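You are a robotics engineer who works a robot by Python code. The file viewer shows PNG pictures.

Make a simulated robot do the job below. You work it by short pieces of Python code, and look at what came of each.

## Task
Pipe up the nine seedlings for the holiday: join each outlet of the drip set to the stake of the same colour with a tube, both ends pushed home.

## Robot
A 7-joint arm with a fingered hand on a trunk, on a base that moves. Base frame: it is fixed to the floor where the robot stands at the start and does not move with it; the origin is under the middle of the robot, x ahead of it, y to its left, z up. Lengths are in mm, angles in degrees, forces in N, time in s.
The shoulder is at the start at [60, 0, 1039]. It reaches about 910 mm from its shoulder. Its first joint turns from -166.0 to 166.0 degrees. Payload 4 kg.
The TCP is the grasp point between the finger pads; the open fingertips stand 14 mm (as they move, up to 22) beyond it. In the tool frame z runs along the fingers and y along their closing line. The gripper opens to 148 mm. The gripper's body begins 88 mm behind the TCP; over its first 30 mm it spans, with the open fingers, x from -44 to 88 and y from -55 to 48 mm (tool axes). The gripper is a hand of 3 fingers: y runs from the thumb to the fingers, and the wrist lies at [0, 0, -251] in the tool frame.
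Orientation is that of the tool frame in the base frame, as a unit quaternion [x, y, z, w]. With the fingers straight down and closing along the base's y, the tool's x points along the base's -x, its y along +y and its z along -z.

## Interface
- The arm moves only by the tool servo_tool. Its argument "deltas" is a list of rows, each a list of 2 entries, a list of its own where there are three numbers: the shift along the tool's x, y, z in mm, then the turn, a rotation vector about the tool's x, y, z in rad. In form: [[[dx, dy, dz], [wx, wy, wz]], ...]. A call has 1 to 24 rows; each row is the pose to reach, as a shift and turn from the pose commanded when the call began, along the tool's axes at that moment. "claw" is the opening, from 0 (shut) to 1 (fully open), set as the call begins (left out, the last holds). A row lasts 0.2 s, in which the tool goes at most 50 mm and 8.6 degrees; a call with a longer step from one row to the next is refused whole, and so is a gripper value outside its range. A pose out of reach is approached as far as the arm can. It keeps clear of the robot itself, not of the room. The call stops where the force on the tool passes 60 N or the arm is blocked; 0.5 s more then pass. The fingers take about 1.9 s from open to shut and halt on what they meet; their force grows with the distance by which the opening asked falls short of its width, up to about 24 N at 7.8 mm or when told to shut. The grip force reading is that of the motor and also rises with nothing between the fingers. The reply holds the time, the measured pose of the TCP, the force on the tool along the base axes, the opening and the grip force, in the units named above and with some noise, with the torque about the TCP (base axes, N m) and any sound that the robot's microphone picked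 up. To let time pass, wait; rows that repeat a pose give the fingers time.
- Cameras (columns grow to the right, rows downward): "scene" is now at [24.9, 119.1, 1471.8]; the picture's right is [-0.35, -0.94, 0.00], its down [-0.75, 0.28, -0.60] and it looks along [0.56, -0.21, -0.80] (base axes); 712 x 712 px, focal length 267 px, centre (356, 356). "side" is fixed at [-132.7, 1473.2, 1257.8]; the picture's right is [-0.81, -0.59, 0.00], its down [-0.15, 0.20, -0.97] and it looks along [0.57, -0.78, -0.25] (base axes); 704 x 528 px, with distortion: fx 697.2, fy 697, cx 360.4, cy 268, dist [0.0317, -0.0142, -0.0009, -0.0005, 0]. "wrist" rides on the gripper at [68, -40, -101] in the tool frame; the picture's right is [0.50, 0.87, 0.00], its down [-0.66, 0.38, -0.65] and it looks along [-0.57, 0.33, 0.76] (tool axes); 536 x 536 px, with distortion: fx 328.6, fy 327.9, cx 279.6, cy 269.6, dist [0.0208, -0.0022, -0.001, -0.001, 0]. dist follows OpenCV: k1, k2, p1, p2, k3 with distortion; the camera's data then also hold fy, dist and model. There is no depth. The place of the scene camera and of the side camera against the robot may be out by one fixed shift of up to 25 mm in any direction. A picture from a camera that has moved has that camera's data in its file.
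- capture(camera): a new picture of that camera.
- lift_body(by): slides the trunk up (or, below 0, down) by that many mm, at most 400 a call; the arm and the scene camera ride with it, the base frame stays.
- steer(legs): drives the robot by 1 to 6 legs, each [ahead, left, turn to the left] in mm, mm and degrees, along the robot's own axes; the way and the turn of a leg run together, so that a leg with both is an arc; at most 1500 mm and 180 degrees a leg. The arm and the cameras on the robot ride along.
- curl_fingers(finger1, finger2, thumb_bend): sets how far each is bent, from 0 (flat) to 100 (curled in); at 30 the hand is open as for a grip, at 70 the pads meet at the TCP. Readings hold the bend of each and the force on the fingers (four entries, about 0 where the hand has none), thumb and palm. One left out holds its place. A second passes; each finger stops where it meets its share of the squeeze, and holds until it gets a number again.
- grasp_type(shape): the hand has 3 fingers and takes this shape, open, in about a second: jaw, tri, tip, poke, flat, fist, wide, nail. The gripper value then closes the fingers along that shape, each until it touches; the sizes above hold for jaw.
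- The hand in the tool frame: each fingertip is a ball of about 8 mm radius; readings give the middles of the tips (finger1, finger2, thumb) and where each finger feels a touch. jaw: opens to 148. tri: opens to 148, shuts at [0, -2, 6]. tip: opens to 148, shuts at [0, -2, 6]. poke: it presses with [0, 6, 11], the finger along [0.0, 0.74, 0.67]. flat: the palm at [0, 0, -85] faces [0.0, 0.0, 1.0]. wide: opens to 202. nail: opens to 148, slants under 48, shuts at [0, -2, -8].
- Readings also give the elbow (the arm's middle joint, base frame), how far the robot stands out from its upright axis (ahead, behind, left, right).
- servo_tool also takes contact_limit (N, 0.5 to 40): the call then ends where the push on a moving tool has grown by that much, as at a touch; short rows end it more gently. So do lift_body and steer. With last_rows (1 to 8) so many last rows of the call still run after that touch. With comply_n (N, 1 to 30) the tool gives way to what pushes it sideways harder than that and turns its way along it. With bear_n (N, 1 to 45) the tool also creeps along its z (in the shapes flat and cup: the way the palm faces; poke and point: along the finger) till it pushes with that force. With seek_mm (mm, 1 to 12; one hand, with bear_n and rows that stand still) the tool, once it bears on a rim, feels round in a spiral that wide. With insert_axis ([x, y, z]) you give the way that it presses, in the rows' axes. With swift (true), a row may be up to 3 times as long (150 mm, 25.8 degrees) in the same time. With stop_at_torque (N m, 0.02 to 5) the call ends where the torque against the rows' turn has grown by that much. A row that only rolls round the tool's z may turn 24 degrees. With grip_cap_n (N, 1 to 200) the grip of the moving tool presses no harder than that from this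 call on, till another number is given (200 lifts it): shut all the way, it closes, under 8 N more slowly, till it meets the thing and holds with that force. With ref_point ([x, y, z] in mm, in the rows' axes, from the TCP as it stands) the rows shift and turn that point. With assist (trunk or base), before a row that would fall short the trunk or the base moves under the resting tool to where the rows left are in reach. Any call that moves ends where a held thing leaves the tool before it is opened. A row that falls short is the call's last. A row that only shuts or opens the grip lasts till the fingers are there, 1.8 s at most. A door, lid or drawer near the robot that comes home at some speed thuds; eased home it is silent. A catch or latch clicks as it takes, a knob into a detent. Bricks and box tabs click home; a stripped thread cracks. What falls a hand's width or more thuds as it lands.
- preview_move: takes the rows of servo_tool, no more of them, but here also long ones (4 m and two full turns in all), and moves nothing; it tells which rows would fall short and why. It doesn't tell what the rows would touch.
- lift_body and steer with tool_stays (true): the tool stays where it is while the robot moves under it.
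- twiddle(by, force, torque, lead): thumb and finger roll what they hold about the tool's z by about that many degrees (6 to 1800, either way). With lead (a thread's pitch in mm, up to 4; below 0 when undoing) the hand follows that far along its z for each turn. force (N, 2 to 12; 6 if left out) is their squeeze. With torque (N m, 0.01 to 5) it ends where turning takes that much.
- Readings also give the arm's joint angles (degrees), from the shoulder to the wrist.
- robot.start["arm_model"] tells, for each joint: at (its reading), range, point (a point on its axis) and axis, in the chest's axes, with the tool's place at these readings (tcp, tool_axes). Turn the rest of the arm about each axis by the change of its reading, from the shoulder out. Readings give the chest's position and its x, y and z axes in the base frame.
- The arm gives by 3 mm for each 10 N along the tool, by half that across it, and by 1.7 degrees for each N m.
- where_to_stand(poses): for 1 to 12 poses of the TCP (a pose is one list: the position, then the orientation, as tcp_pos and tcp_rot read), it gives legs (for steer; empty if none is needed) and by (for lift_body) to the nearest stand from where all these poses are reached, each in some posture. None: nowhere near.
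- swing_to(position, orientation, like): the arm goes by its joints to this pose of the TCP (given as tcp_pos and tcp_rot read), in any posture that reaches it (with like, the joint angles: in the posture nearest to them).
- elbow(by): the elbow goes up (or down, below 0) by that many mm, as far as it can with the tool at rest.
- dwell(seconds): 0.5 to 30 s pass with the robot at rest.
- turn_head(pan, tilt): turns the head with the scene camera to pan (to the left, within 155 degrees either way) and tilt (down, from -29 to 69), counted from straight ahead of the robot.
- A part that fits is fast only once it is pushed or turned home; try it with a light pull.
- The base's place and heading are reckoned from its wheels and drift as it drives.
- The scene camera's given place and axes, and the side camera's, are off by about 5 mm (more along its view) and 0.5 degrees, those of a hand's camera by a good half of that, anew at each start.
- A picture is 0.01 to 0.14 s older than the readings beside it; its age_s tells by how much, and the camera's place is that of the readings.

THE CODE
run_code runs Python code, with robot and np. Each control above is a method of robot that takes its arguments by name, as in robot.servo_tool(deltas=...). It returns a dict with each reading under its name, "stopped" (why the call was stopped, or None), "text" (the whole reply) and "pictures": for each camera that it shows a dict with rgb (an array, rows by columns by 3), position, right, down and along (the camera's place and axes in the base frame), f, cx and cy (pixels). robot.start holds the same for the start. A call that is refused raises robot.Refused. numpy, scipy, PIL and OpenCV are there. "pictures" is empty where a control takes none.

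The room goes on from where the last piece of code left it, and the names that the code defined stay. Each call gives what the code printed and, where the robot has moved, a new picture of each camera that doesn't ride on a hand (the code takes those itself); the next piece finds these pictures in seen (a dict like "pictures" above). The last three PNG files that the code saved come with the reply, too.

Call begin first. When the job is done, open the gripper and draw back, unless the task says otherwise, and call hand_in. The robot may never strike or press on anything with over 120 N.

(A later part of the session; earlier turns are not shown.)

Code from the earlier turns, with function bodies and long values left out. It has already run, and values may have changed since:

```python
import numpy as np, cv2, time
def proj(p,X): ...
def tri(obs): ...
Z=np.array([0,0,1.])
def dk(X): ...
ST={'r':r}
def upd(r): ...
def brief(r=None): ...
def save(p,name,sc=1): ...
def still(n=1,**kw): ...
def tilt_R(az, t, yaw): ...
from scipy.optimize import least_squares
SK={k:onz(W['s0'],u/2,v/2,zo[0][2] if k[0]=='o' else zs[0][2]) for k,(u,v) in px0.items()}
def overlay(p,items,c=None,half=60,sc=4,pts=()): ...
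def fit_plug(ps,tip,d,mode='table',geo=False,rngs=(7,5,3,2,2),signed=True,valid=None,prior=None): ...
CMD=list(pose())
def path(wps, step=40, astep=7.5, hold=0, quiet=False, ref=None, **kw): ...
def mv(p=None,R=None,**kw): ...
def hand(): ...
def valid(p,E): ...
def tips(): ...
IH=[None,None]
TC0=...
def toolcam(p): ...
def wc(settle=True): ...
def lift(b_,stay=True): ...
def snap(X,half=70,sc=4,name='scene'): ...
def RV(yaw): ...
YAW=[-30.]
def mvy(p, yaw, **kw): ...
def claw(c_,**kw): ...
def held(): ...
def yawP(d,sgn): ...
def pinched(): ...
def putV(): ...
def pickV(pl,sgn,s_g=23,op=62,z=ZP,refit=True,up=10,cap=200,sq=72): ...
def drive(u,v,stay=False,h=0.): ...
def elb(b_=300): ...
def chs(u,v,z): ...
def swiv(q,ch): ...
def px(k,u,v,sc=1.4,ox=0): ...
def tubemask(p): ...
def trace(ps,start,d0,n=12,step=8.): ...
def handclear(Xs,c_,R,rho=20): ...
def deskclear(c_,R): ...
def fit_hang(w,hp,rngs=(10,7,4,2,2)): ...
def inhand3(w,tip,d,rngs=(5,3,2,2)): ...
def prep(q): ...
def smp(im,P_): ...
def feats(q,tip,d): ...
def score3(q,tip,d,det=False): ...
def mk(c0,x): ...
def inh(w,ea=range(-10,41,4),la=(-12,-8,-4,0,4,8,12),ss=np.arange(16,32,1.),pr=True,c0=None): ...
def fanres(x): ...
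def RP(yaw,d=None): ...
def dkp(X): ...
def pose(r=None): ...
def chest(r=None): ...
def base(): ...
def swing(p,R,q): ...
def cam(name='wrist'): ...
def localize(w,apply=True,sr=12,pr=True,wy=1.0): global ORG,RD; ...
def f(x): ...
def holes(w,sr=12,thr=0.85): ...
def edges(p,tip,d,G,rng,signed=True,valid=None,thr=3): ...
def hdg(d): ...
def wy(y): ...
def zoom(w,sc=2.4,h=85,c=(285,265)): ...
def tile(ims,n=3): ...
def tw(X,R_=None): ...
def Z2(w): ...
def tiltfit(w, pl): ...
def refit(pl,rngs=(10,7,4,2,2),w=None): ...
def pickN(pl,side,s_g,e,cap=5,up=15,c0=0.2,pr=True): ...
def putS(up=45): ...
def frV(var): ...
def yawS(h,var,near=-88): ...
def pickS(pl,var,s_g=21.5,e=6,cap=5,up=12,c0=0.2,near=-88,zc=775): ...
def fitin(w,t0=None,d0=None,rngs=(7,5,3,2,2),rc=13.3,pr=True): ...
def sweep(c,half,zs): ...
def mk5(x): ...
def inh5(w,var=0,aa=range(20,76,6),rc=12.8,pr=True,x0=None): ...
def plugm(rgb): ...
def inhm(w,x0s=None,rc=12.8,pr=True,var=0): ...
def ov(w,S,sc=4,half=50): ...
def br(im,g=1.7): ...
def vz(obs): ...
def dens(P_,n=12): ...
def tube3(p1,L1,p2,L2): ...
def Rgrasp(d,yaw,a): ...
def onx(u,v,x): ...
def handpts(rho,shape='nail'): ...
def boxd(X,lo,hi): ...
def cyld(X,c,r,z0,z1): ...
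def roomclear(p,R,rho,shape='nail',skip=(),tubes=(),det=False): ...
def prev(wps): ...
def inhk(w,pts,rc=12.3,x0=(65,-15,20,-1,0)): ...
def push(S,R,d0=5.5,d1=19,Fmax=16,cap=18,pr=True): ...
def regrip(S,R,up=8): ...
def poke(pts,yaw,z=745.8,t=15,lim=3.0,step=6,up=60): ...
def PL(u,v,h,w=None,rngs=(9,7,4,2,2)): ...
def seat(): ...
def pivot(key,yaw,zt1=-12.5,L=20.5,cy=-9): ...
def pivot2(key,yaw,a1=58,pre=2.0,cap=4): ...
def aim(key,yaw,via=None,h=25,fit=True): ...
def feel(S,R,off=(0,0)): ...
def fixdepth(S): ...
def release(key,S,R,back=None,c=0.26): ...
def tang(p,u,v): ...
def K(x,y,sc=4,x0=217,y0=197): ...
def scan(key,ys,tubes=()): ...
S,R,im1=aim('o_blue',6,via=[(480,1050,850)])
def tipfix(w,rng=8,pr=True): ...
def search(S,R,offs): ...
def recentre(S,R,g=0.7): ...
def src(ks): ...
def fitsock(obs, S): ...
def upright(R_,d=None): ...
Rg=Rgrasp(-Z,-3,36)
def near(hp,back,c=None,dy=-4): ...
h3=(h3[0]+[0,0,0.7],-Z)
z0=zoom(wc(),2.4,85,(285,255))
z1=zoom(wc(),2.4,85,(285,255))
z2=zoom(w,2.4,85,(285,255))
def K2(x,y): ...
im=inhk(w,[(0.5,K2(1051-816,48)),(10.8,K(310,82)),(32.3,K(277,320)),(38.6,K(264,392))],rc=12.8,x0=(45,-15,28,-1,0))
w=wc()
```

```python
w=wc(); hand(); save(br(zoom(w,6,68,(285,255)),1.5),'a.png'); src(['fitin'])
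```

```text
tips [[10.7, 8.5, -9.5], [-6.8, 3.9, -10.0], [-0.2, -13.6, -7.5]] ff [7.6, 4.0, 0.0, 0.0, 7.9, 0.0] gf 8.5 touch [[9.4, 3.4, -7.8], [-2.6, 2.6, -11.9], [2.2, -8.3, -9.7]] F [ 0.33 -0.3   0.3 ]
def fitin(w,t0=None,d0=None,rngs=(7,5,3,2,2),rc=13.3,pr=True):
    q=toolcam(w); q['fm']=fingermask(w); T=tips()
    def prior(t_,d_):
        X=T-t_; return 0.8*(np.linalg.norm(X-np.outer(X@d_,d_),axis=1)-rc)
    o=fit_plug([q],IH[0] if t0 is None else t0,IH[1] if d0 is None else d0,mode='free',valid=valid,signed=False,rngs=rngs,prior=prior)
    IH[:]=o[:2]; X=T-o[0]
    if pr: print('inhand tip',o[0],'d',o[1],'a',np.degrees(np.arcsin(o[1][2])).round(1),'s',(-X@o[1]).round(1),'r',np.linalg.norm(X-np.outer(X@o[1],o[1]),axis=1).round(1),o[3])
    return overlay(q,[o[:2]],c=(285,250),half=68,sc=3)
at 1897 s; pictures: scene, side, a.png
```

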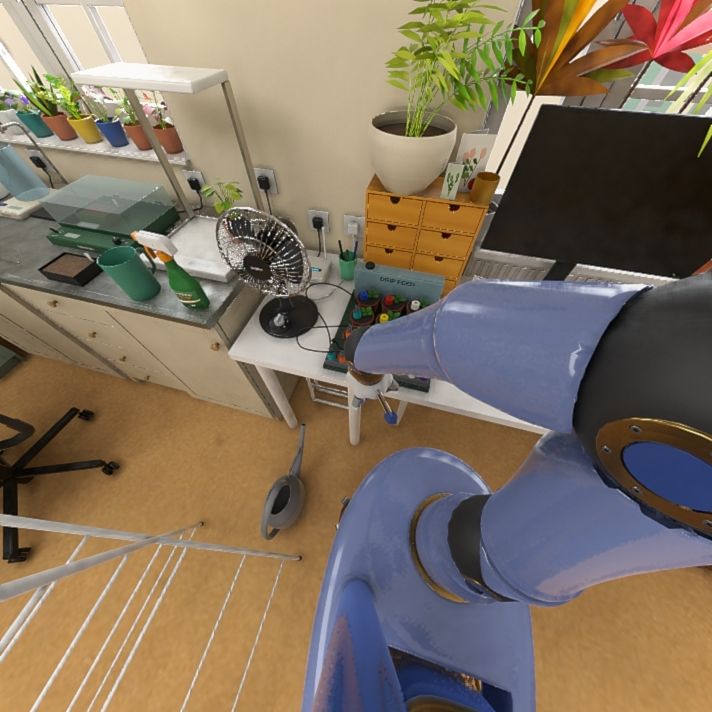

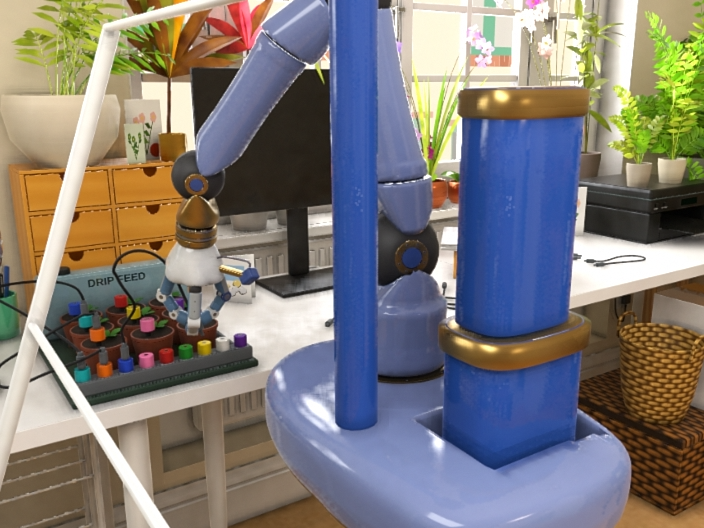

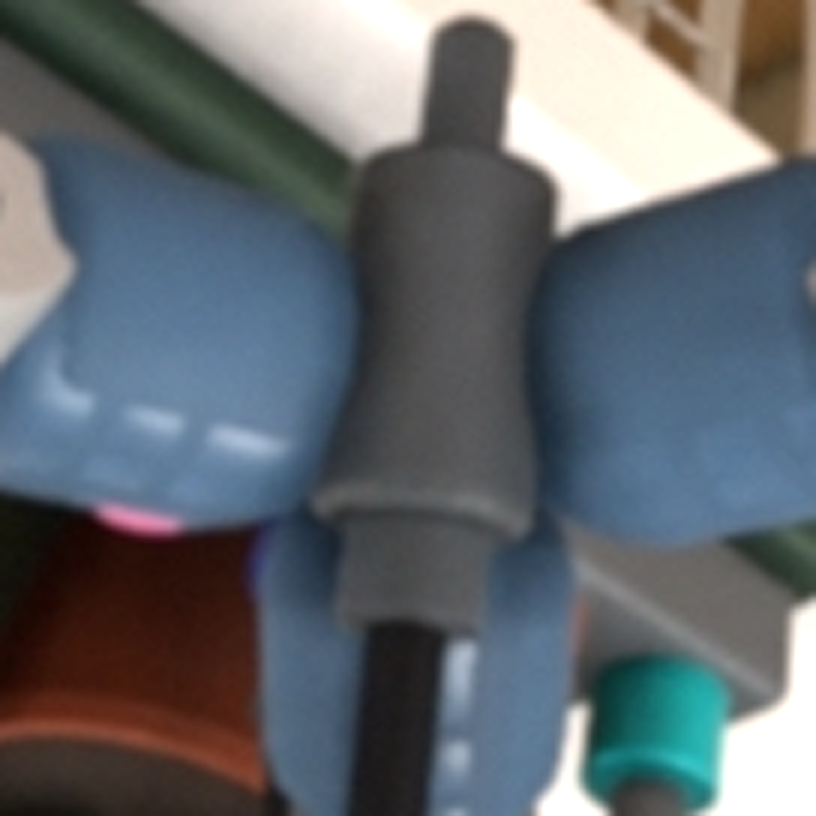

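```python
def K6(x,y): return ((x+0.5)/6-0.5+217,(y+0.5)/6-0.5+187)
def inhk2(w,pts,a=None,rc=(12.8,11.0,12.8),wr=(1,0.5,1),x0=(54,-19,27,-1,0)):
    q=toolcam(w); T=tips()
    def rr(t_,d_):
        X=T-t_; return np.linalg.norm(X-np.outer(X@d_,d_),axis=1)
    def f(x):
        t_,d_=mk5(x); return np.r_[np.concatenate([proj(q,t_-s_*d_)-np.array(uv) for s_,uv in pts]),np.array(wr)*(rr(t_,d_)-rc),0 if a is None else 0.5*(x[0]-a)]
    so=least_squares(f,np.array(x0,float)); x=so.x; IH[:]=mk5(x); ST['ih']=x
    print('inhand tip',IH[0],'d',IH[1],'x',x,'res',so.fun.round(1),'s',(-(T-IH[0])@IH[1]).round(1),'r',rr(*IH).round(1),'dist',np.linalg.norm(IH[0]-TC0['position']).round(1))
    return overlay(q,[IH],c=(285,255),half=68,sc=4)
im=inhk2(w,[(0.5,K6(472,35)),(10.8,K6(455,180)),(32.3,K6(423,520)),(38.6,K6(408,630))],a=54)
save(br(im,1.4),'a.png'); scan('s_blue',range(-60,91,10))
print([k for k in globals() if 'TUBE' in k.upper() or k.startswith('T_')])
```

```text
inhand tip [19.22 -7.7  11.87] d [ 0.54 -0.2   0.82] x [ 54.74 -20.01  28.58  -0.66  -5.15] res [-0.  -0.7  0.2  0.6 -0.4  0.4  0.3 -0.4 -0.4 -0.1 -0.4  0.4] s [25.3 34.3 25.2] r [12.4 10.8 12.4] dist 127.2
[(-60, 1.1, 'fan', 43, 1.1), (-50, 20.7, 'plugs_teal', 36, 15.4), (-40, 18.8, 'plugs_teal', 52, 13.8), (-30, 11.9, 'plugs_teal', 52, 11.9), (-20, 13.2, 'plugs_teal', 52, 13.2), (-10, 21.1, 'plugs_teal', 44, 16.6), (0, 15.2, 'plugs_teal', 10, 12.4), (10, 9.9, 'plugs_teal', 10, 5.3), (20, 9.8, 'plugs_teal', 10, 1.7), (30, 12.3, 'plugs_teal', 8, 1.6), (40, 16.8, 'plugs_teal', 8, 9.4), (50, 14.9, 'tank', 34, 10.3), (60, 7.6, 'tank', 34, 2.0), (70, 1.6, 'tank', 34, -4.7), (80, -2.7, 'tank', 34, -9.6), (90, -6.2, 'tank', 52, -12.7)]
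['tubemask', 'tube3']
at 1897 s; pictures: a.png
```

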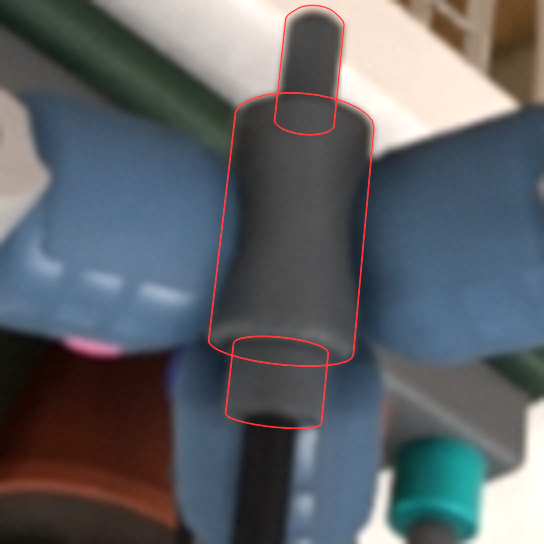

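```python
v_=IH[0]-TC0['position']; IH[0]=TC0['position']+v_*130/np.linalg.norm(v_)
S=SK['s_blue']; R=RP(50); YAW[0]=50
r=path([([430,980,940],tilt_R(200,15,25)),([540,990,960],tilt_R(230,15,40))],ref=IH[0],step=18,astep=4); hand()
drive(110,775,stay=True)
r=path([([640,1030,940],R),([700,1075,915],R)],ref=IH[0],step=5,astep=4,contact_limit=3); hand()
w=wc(); localize(w); save(w,'a.png',1.3); save(snap([640,1090,880],120,3,'side'),'b.png')
```

```text
t 1899.7 pos [ 548.51 1003.09  979.46] F [ 0.35 -0.08 -0.6 ] w 8.9 gf 8.4 q [-45, 17, -25, 101, 18, 51, -117] stop None 
  tips [[10.7, 8.5, -9.5], [-7.5, 4.0, -10.8], [-0.2, -13.6, -7.5]] ff [7.6, 3.6, 0.0, 0.0, 8.0, 0.1] gf 8.4 touch [[7.8, 3.0, -7.8], [-1.7, 0.9, -12.3], [1.9, -8.2, -8.3]] F [ 0.35 -0.08 -0.6 ]
base (array([106.15, 778.13]), 0.04681157998749441) None
t 1911.2 pos [ 702.43 1081.49  938.16] F [-0.83  0.21 -0.1 ] w 8.6 gf 11.7 q [-28, 34, -14, 88, 51, 46, -154] stop None 
  tips [[9.9, 9.2, -9.1], [-6.7, 3.3, -11.3], [-0.2, -13.6, -7.5]] ff [8.4, 4.4, 0.1, 0.0, 9.4, 0.0] gf 11.7 touch [[8.3, 3.0, -8.9], [-1.9, 1.4, -13.3], [2.0, -8.2, -9.7]] F [-0.83  0.21 -0.1 ]
loc n 1 shift [-2.02  0.33 -0.    0.  ] res 0.0
at 1914 s; pictures: scene, side, a.png, b.png
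```

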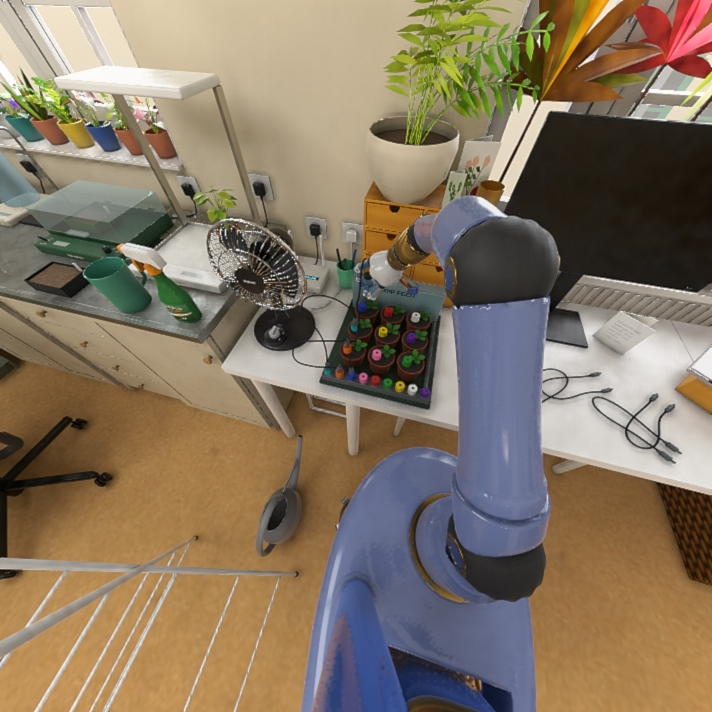

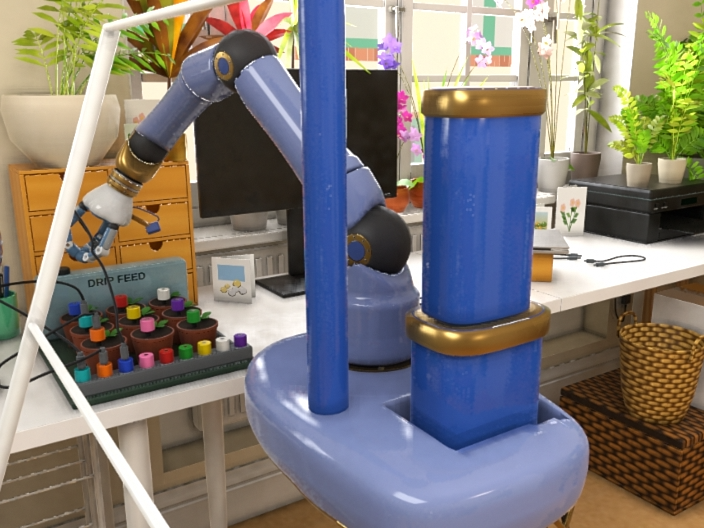

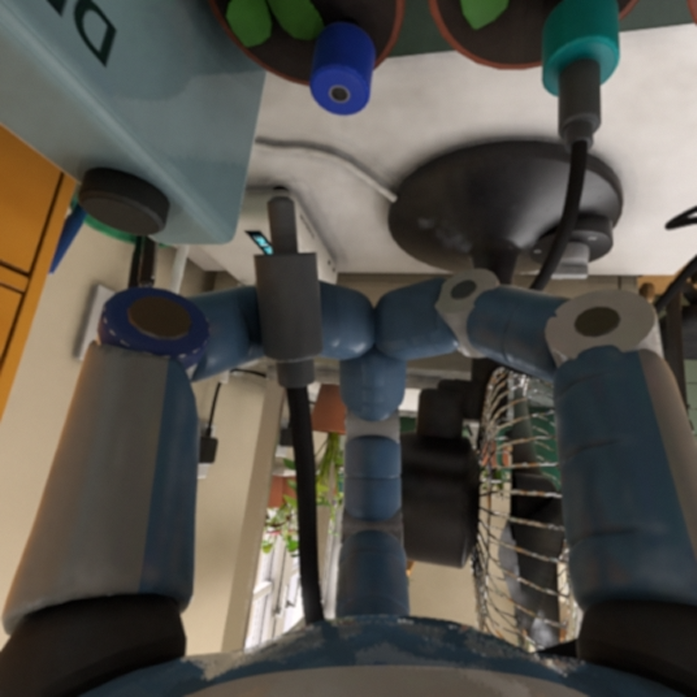

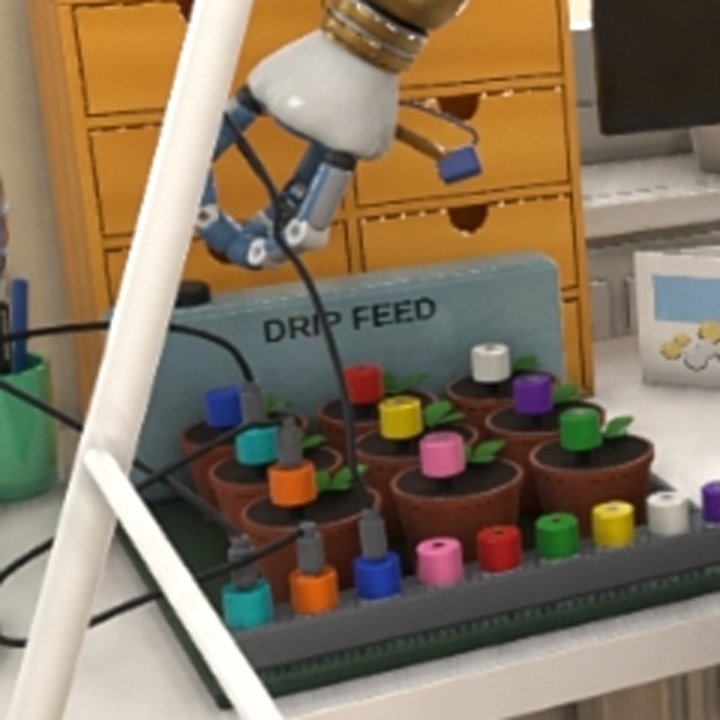

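```python
upd(robot.dwell(seconds=1.0)); w=wc(); hand(); save(w,'a.png',1.3); save(tile([snap([690,1070,950],70,5,'side'),snap([690,1070,950],50,7)],2),'b.png')
```

```text
tips [[6.3, 3.9, -5.7], [-5.3, 4.9, -5.5], [0.7, -5.8, -6.5]] ff [0.0, 0.0, 0.1, 0.1, 0.1, 0.0] gf 12.1 touch None F [-0.43  0.26 -1.1 ]
at 1920 s; pictures: scene, side, a.png, b.png
```

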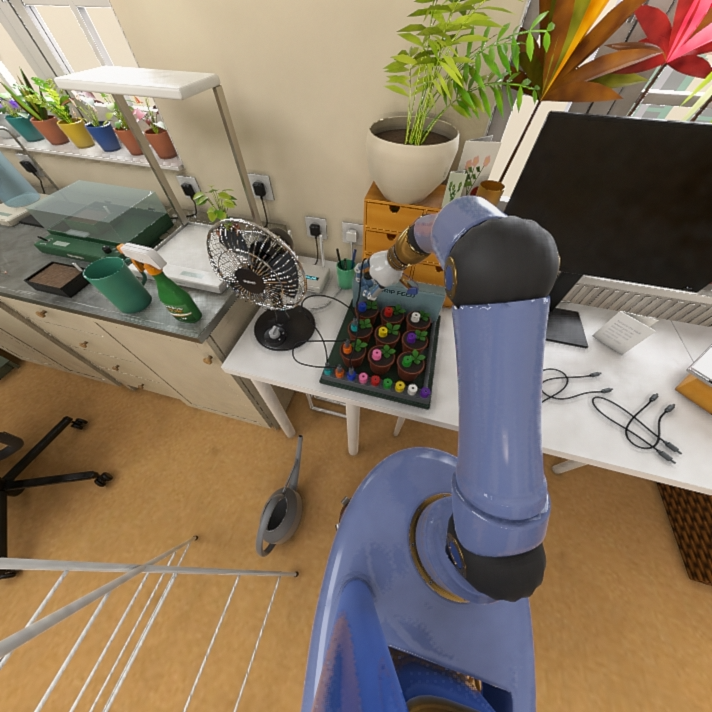

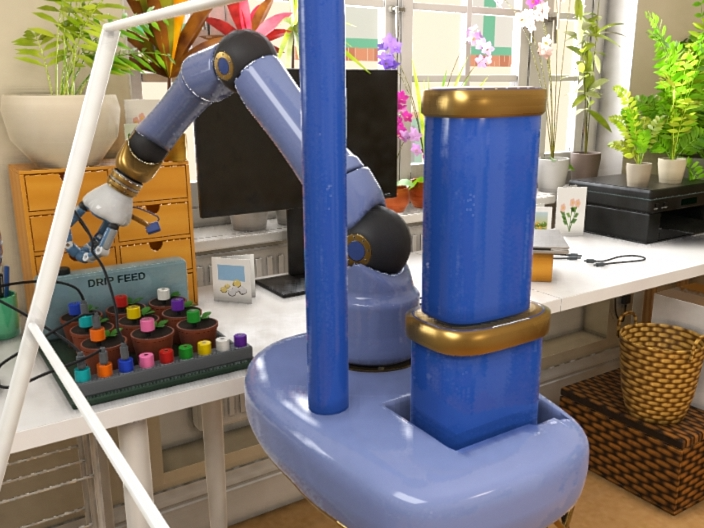

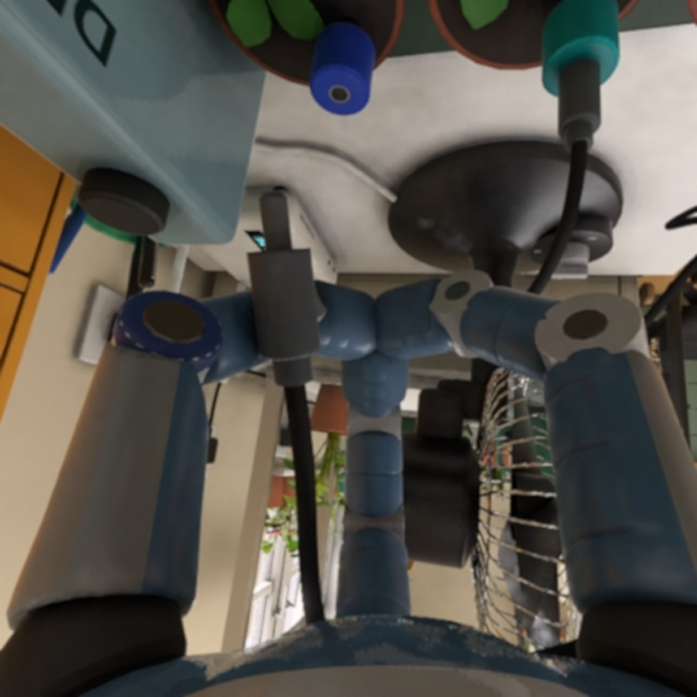

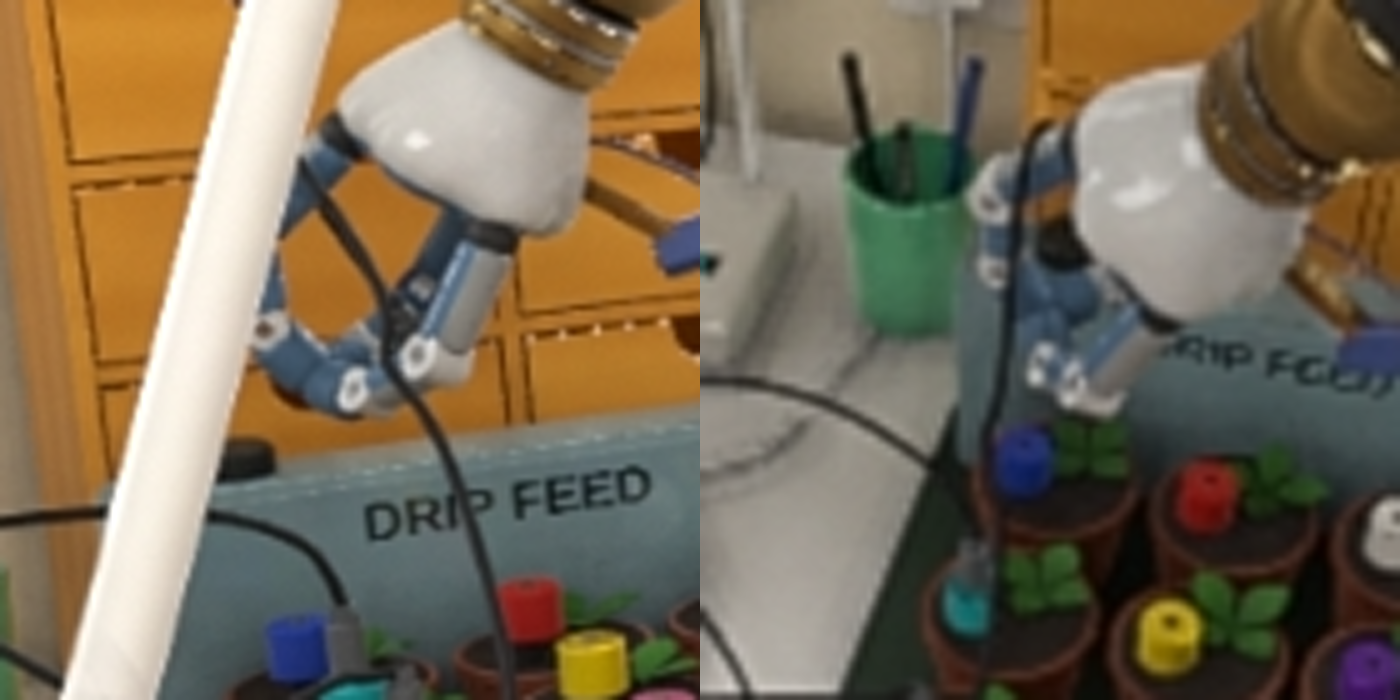

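```python
q=toolcam(w)
def fitfree(w,pts,wid):
    q=toolcam(w)
    def mkp(x):
        d=x[3:]/np.linalg.norm(x[3:]); return x[:3],d
    def f(x):
        t_,d_=mkp(x); return np.r_[np.concatenate([proj(q,t_-s_*d_)-np.array(uv) for s_,uv in pts]),np.linalg.norm(x[3:])-1,[(12.8*328/((t_-s_*d_-q['position'])@q['along'])-wd) for s_,wd in wid]]
    so=least_squares(f,np.r_[30,-25,-20,0.6,-0.3,0.7]); print(so.fun.round(1)); return mkp(so.x)
pp=fitfree(w,[(0.5,(273/1.3,197/1.3)),(10.8,(279/1.3,255/1.3)),(32.3,(289/1.3,355/1.3)),(38.6,(292/1.3,385/1.3))],[(10.8,64/1.3),(32.3,58/1.3)])
print(pp,'grip pt',pp[0]-25*pp[1],'boot',pp[0]-38.6*pp[1]); p_,R_=pose(); print('down in tool',R_.T@-Z,'world',tw(pp[0]),R_@pp[1])
save(overlay(q,[pp],half=90,sc=3),'a.png')
```

```text
[ 0.1  1.  -0.1 -1.   0.1  1.  -0.1 -1.1  0.   0.3  1.3]
(array([ 31.38, -41.38, -20.06]), array([ 0.77, -0.5 ,  0.39])) grip pt [ 12.09 -28.91 -29.93] boot [  1.6  -22.13 -35.3 ]
down in tool [ 0.54 -0.2   0.82] world [ 714.91 1027.08  929.54] [ 0.02 -0.54 -0.84]
at 1920 s; pictures: a.png
```

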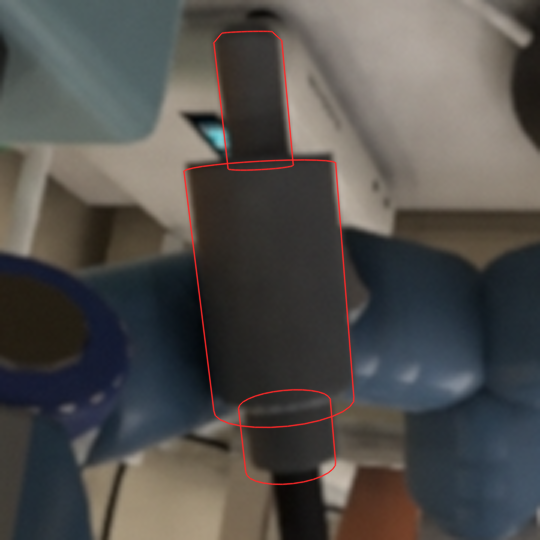

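```python
R0=CMD[1].copy(); ims=[]
drive(20,760,stay=True)
for p_ in ([620,1030,965],[520,1000,975],[420,985,950],[380,985,900]):
    r=mv(p_,R0,step=12,quiet=True); w=wc(); ims.append(cv2.resize(w['rgb'],None,fx=0.7,fy=0.7)); print(dk(r['contact_force']),r['stopped'])
    if r['stopped']: break
save(tile(ims,4),'a.png'); save(snap([420,990,880],130,3,'side'),'b.png'); brief()
```

```text
base (array([108.04, 777.86]), 0.04641157837352239) stopped in leg 1: the held thing left the tool; the commanded pose is now the measured one
[ 0.17  0.39 -0.3 ] None
[ 0.43 -0.26 -0.5 ] None
OFF [8.69 1.49 1.16] 0.15534083066835822 head pan, tilt: [14.9, 55.1]
t 1935.3 pos [428.69 986.49 951.16] F [0.54 0.53 0.5 ] w 0.0 gf 11.7 q [-29, -12, -9, 147, 52, 32, -162] stop off 
['out of reach, approached as far as the arm can: row 9 (row 9: joint 4 at its end (1 is at the shoulder); short by 8.0 mm and 0.0 degrees)']
[0.54 0.53 0.5 ] off
t 1936.3 pos [429.01 986.51 951.26] F [ 0.26  0.43 -0.6 ] w 0.0 gf 11.6 q [-29, -12, -9, 147, 52, 32, -162] stop None
at 1938 s; pictures: scene, side, a.png, b.png
```

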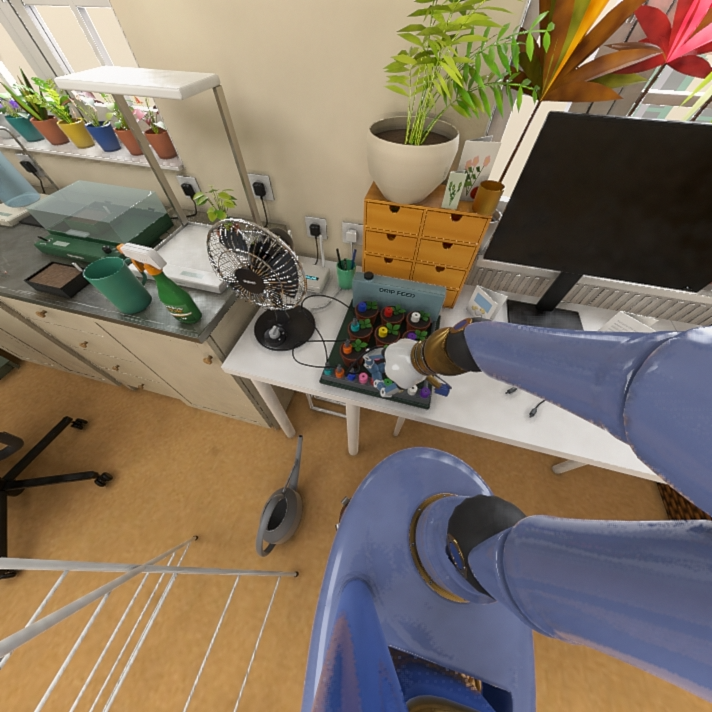

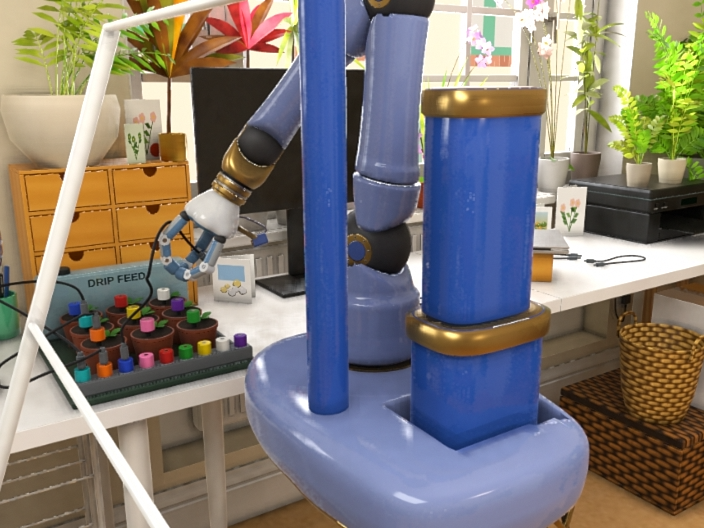

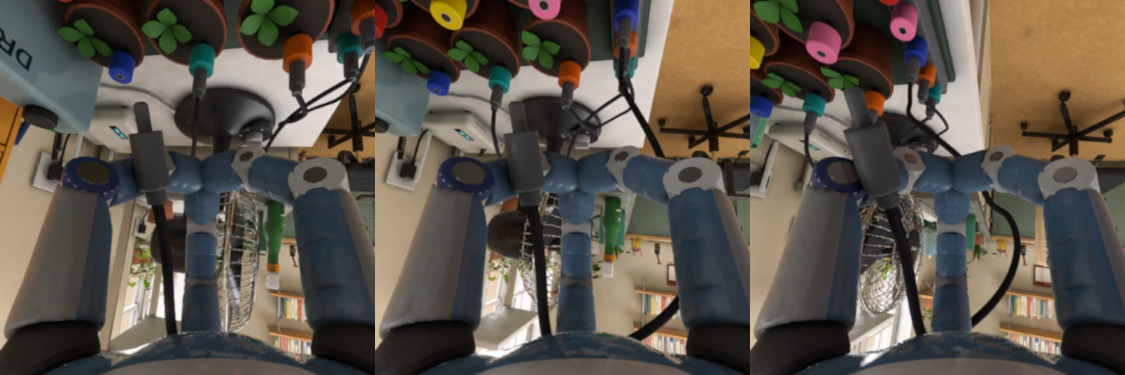

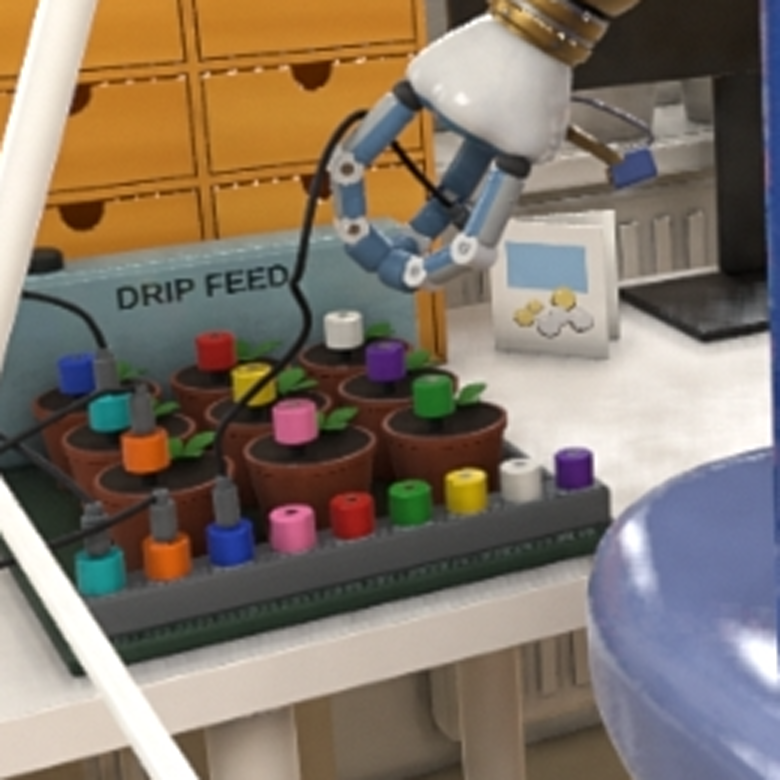

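```python
drive(-40,740,stay=True); ims=[]
r=mv([385,985,920],R0,step=12,quiet=True); ims.append(wc()['rgb'])
r=mv([385,985,900],tilt_R(250,15,40),step=12,astep=3,quiet=True); ims.append(wc()['rgb'])
claw(0.25); claw(0.25); w=wc(); ims.append(w['rgb']); hand(); brief()
save(tile(ims,3),'a.png'); save(snap([400,990,880],130,3,'side'),'b.png')
```

```text
base (array([-41.87, 736.45]), 0.6464115783735238) None
  tips [[23.9, 12.8, -8.5], [-23.0, 13.1, -8.7], [0.6, -25.9, -8.1]] ff [0.0, 0.0, 0.1, 0.0, 0.1, 0.1] gf 0.1 touch None F [-0.84 -0.33 -0.3 ]
t 1957.6 pos [386.92 985.42 899.26] F [-0.84 -0.33 -0.3 ] w 35.6 gf 0.1 q [-45, 17, -20, 116, 26, 39, -122] stop None
at 1958 s; pictures: scene, side, a.png, b.png
```

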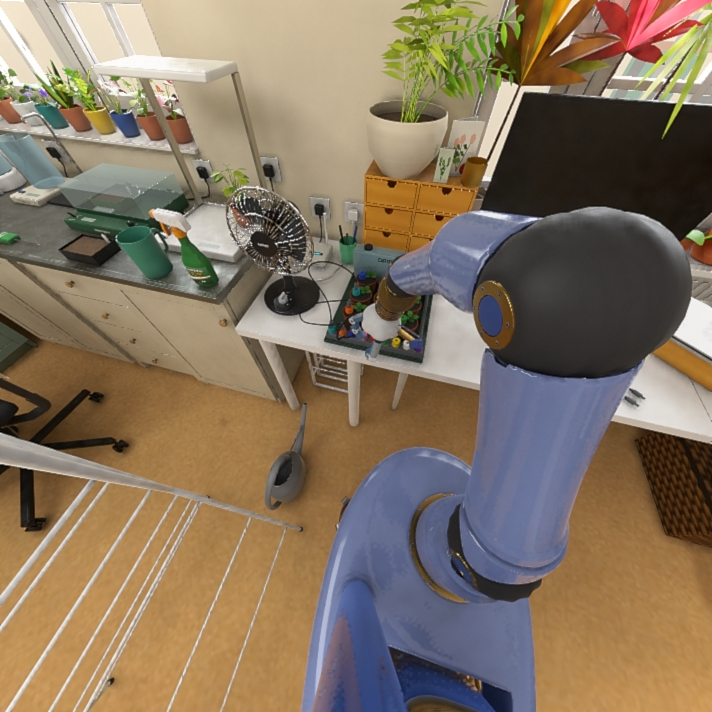

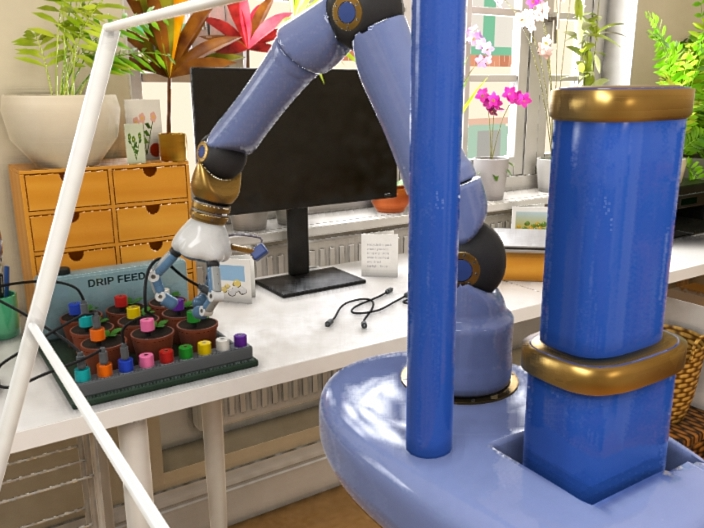

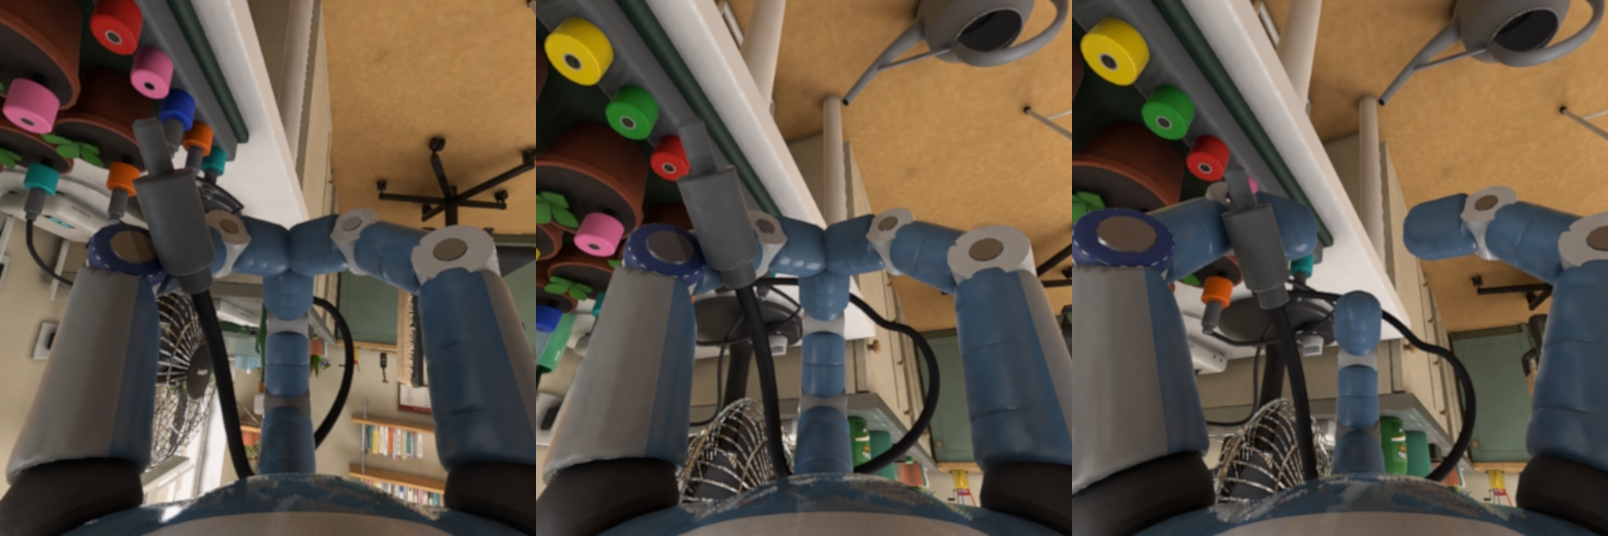

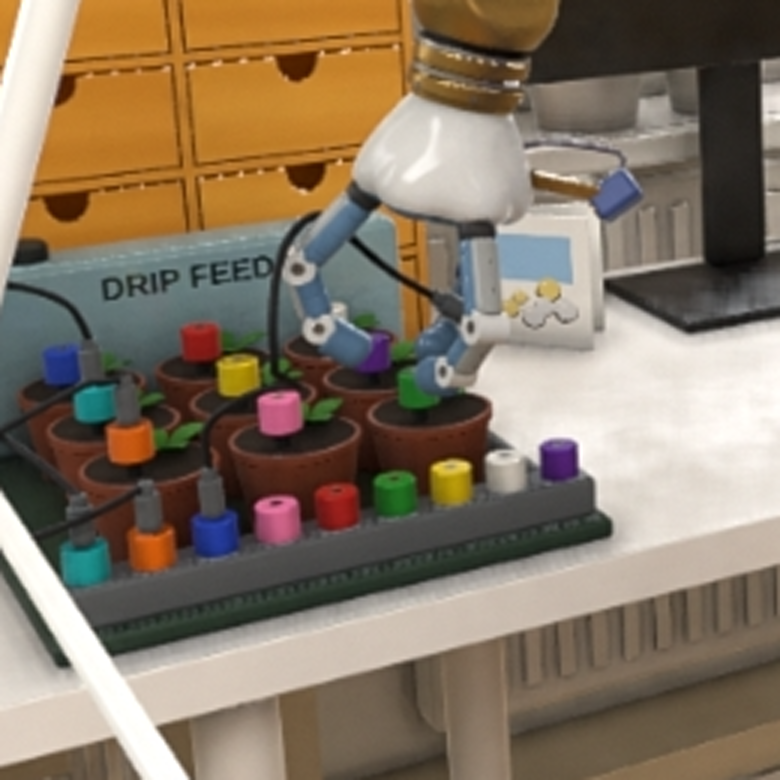

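```python
ims=[]
for c_ in (0.38,0.5):
    claw(c_); upd(robot.dwell(seconds=1.5)); w=wc(); ims.append(w['rgb']); hand()
save(tile(ims,2),'a.png'); save(snap([400,990,900],70,5,'side'),'b.png')
```

```text
tips [[31.2, 19.0, -2.6], [-30.2, 17.1, -2.7], [-0.9, -35.5, -4.5]] ff [0.0, 0.0, 0.1, 0.0, 0.2, 0.0] gf 0.1 touch None F [ 0.8  -0.12 -0.6 ]
  tips [[38.9, 22.5, 5.5], [-39.3, 23.5, 5.9], [0.0, -44.3, 5.1]] ff [0.0, 0.0, 0.0, 0.1, 0.1, 0.0] gf 0.1 touch None F [-0.3  -0.87  0.5 ]
at 1968 s; pictures: scene, side, a.png, b.png
```

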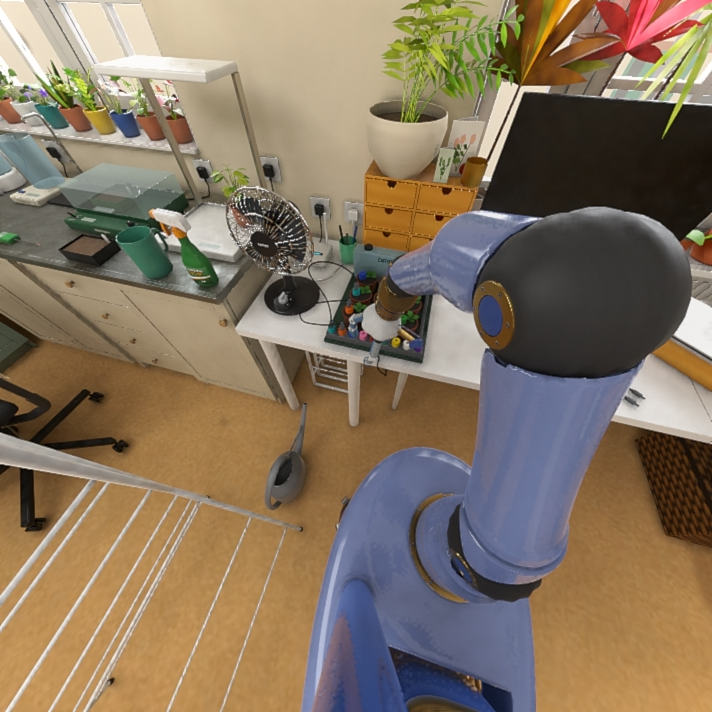

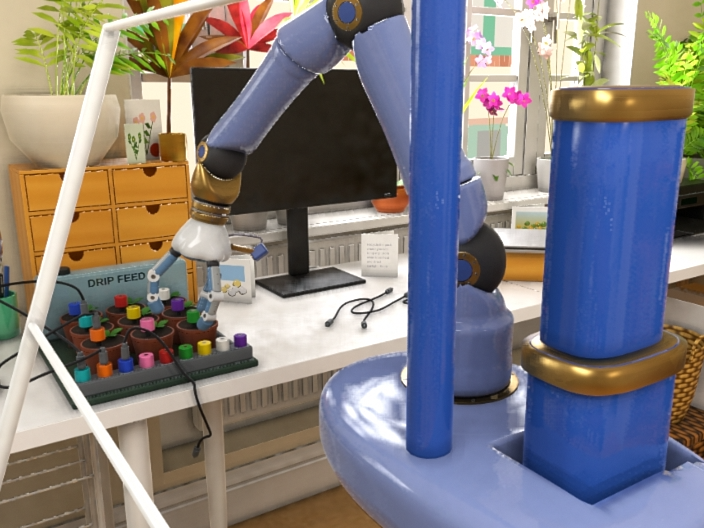

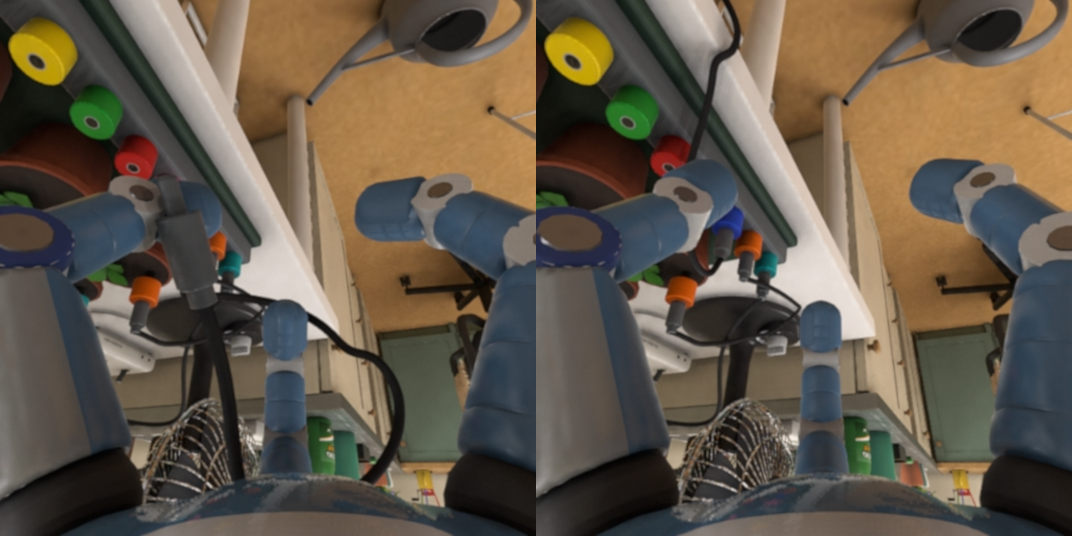

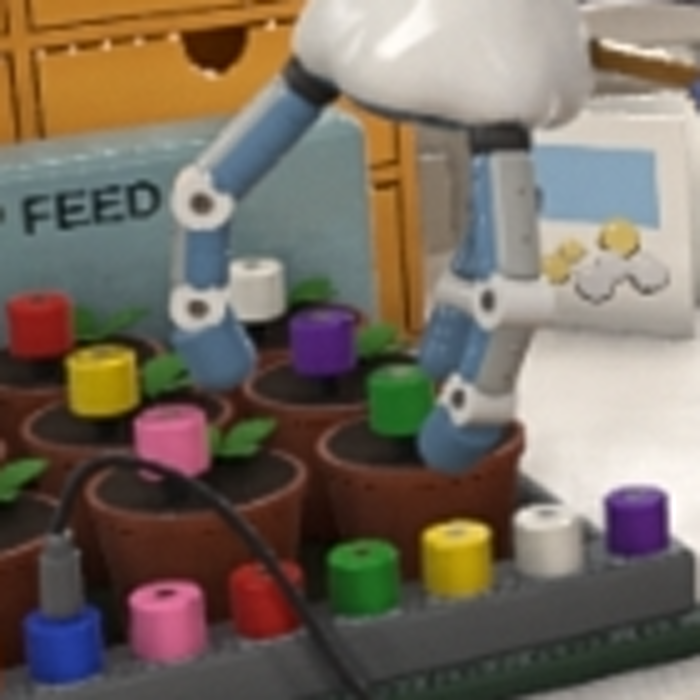

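```python
claw(0.6); mvy([330,900,860],5,quiet=True); drive(-140,690,stay=True); lift(-250)
pS=cam('scene'); pD=cam('side')
Rg=Rgrasp(-Z,0,38); YAW[0]=0
r=path([([320,900,740],RV(5)),([335,900,680],tilt_R(185,30,5)),(np.array([380,900,620.]),Rg)],step=25,astep=5); elb(150)
upd(robot.dwell(seconds=1)); w1=wc(); mv([390,850,615],Rg,step=15,quiet=True); w2=wc(); mv([390,930,615],Rg,step=15,quiet=True); w3=wc()
save(tile([w1['rgb'],w2['rgb'],w3['rgb']],3),'a.png')
```

```text
base (array([-140.  ,  689.19]), 0.4464115783735245) None
t 1978.7 pos [330.66 899.98 862.36] F [ 0.11 -0.28  1.  ] w 88.9 gf 0.1 q [-51, 20, -34, 74, 11, 90, -76] stop None 
t 1982.3 pos [381.1  899.5  618.86] F [-0.   -0.54 -0.3 ] w 89.5 gf 0.1 q [-92, 47, -64, 132, -9, -16, -28] stop None 
t 1983.9 pos [380.8  899.71 618.76] F [ 0.2  -0.24  0.9 ] w 89.5 gf 0.2 q [-60, 28, -24, 132, 50, -29, -102] stop None
at 1989 s; pictures: scene, side, a.png
```

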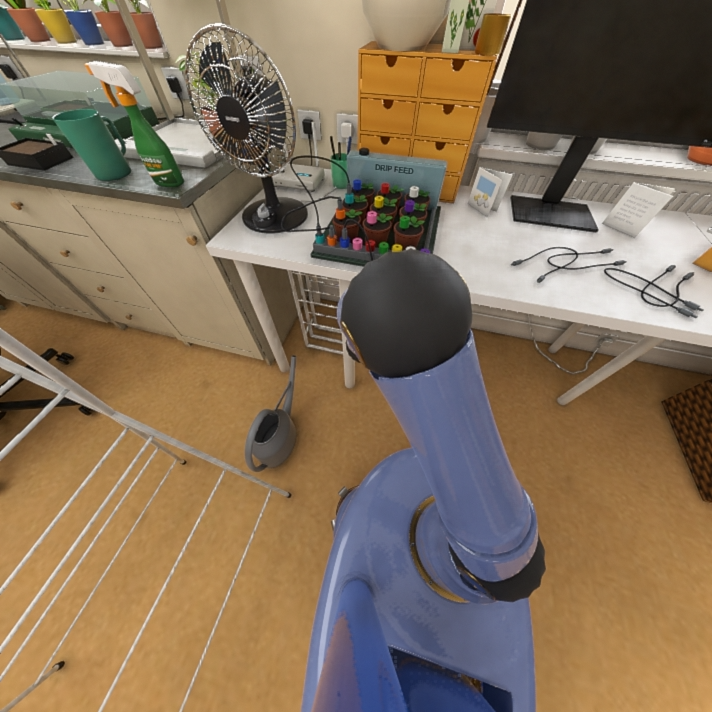

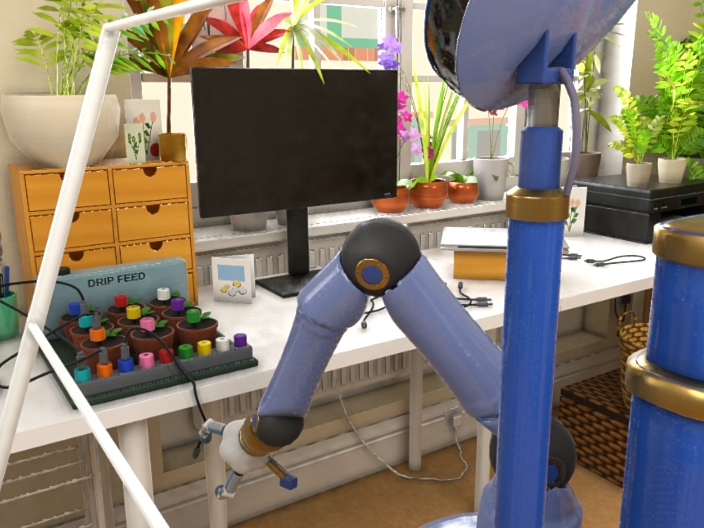

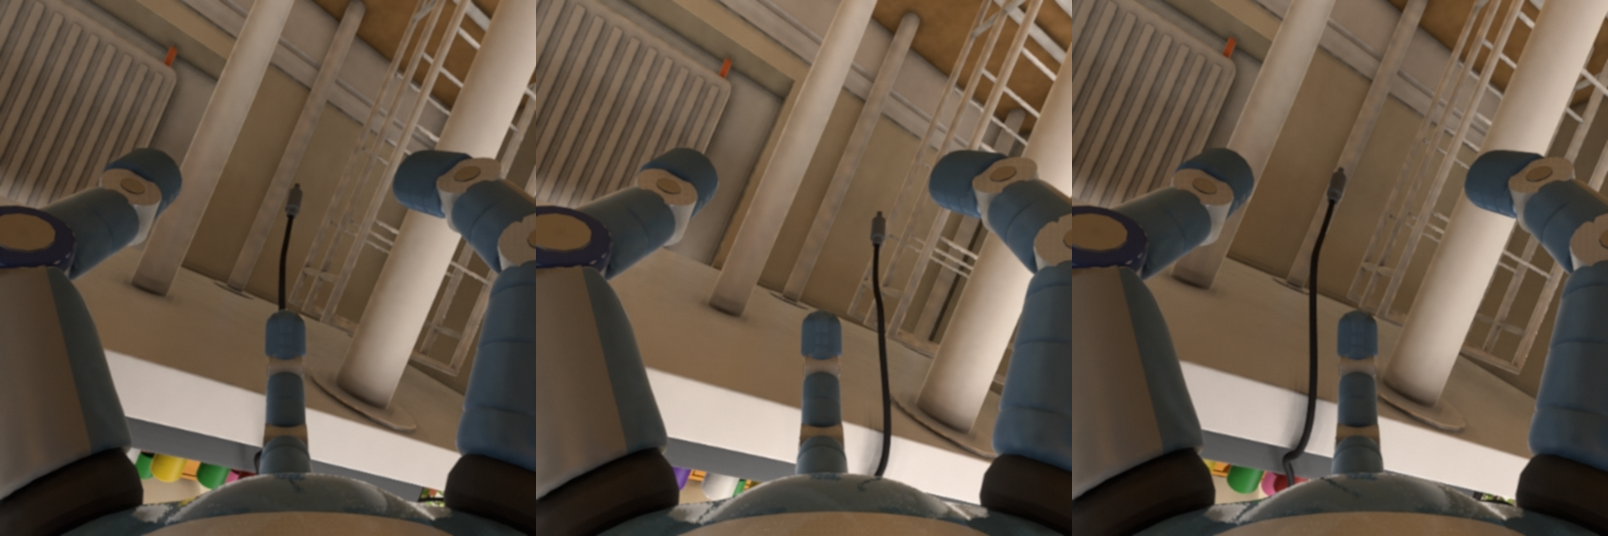

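```python
t0,e=tri([(w1,296,184),(w2,879-536,211),(w3,1340-1072,168)]); b0,e2=tri([(w1,291,215),(w2,877-536,243),(w3,1333-1072,201)]); print(t0,e,b0,e2)
d0=(t0-b0)/np.linalg.norm(t0-b0)
hp=fit_plug([w1,w2,w3],t0,d0,mode='free',valid=valid,signed=False,rngs=(5,3,2,2)); print(hp)
TT=tube3(w3,[(254,222),(245,250),(242,280),(242,320),(241,370),(239,420),(232,448)],w2,[(341,243),(340,265),(342,290),(346,315),(348,360),(350,410),(350,450),(344,472)]); print(TT)
save(tile([overlay(w_,[hp[:2]],half=45,sc=4) for w_ in (w1,w2,w3)],3),'a.png')
```

```text
[545.65 938.22 546.06] [0.5, 0.3, 0.2] [527.93 940.32 576.8 ] [0.4, 0.5, 0.2]
(array([549.05, 940.31, 546.22]), array([ 0.61,  0.03, -0.79]), array([10.8 , 32.3 , 38.6 ,  2.75,  6.4 ,  4.2 ]), (0.25, [45, 45, 45]))
[[509.56 938.2  596.52   0.6 ]
 [478.14 933.55 619.44   0.4 ]
 [462.28 935.78 637.37   0.2 ]
 [454.94 943.68 659.31   0.8 ]
 [446.57 952.63 685.07   1.  ]
 [442.85 962.23 710.5    0.6 ]
 [442.4  964.65 725.23   3.  ]]
at 1989 s; pictures: a.png
```

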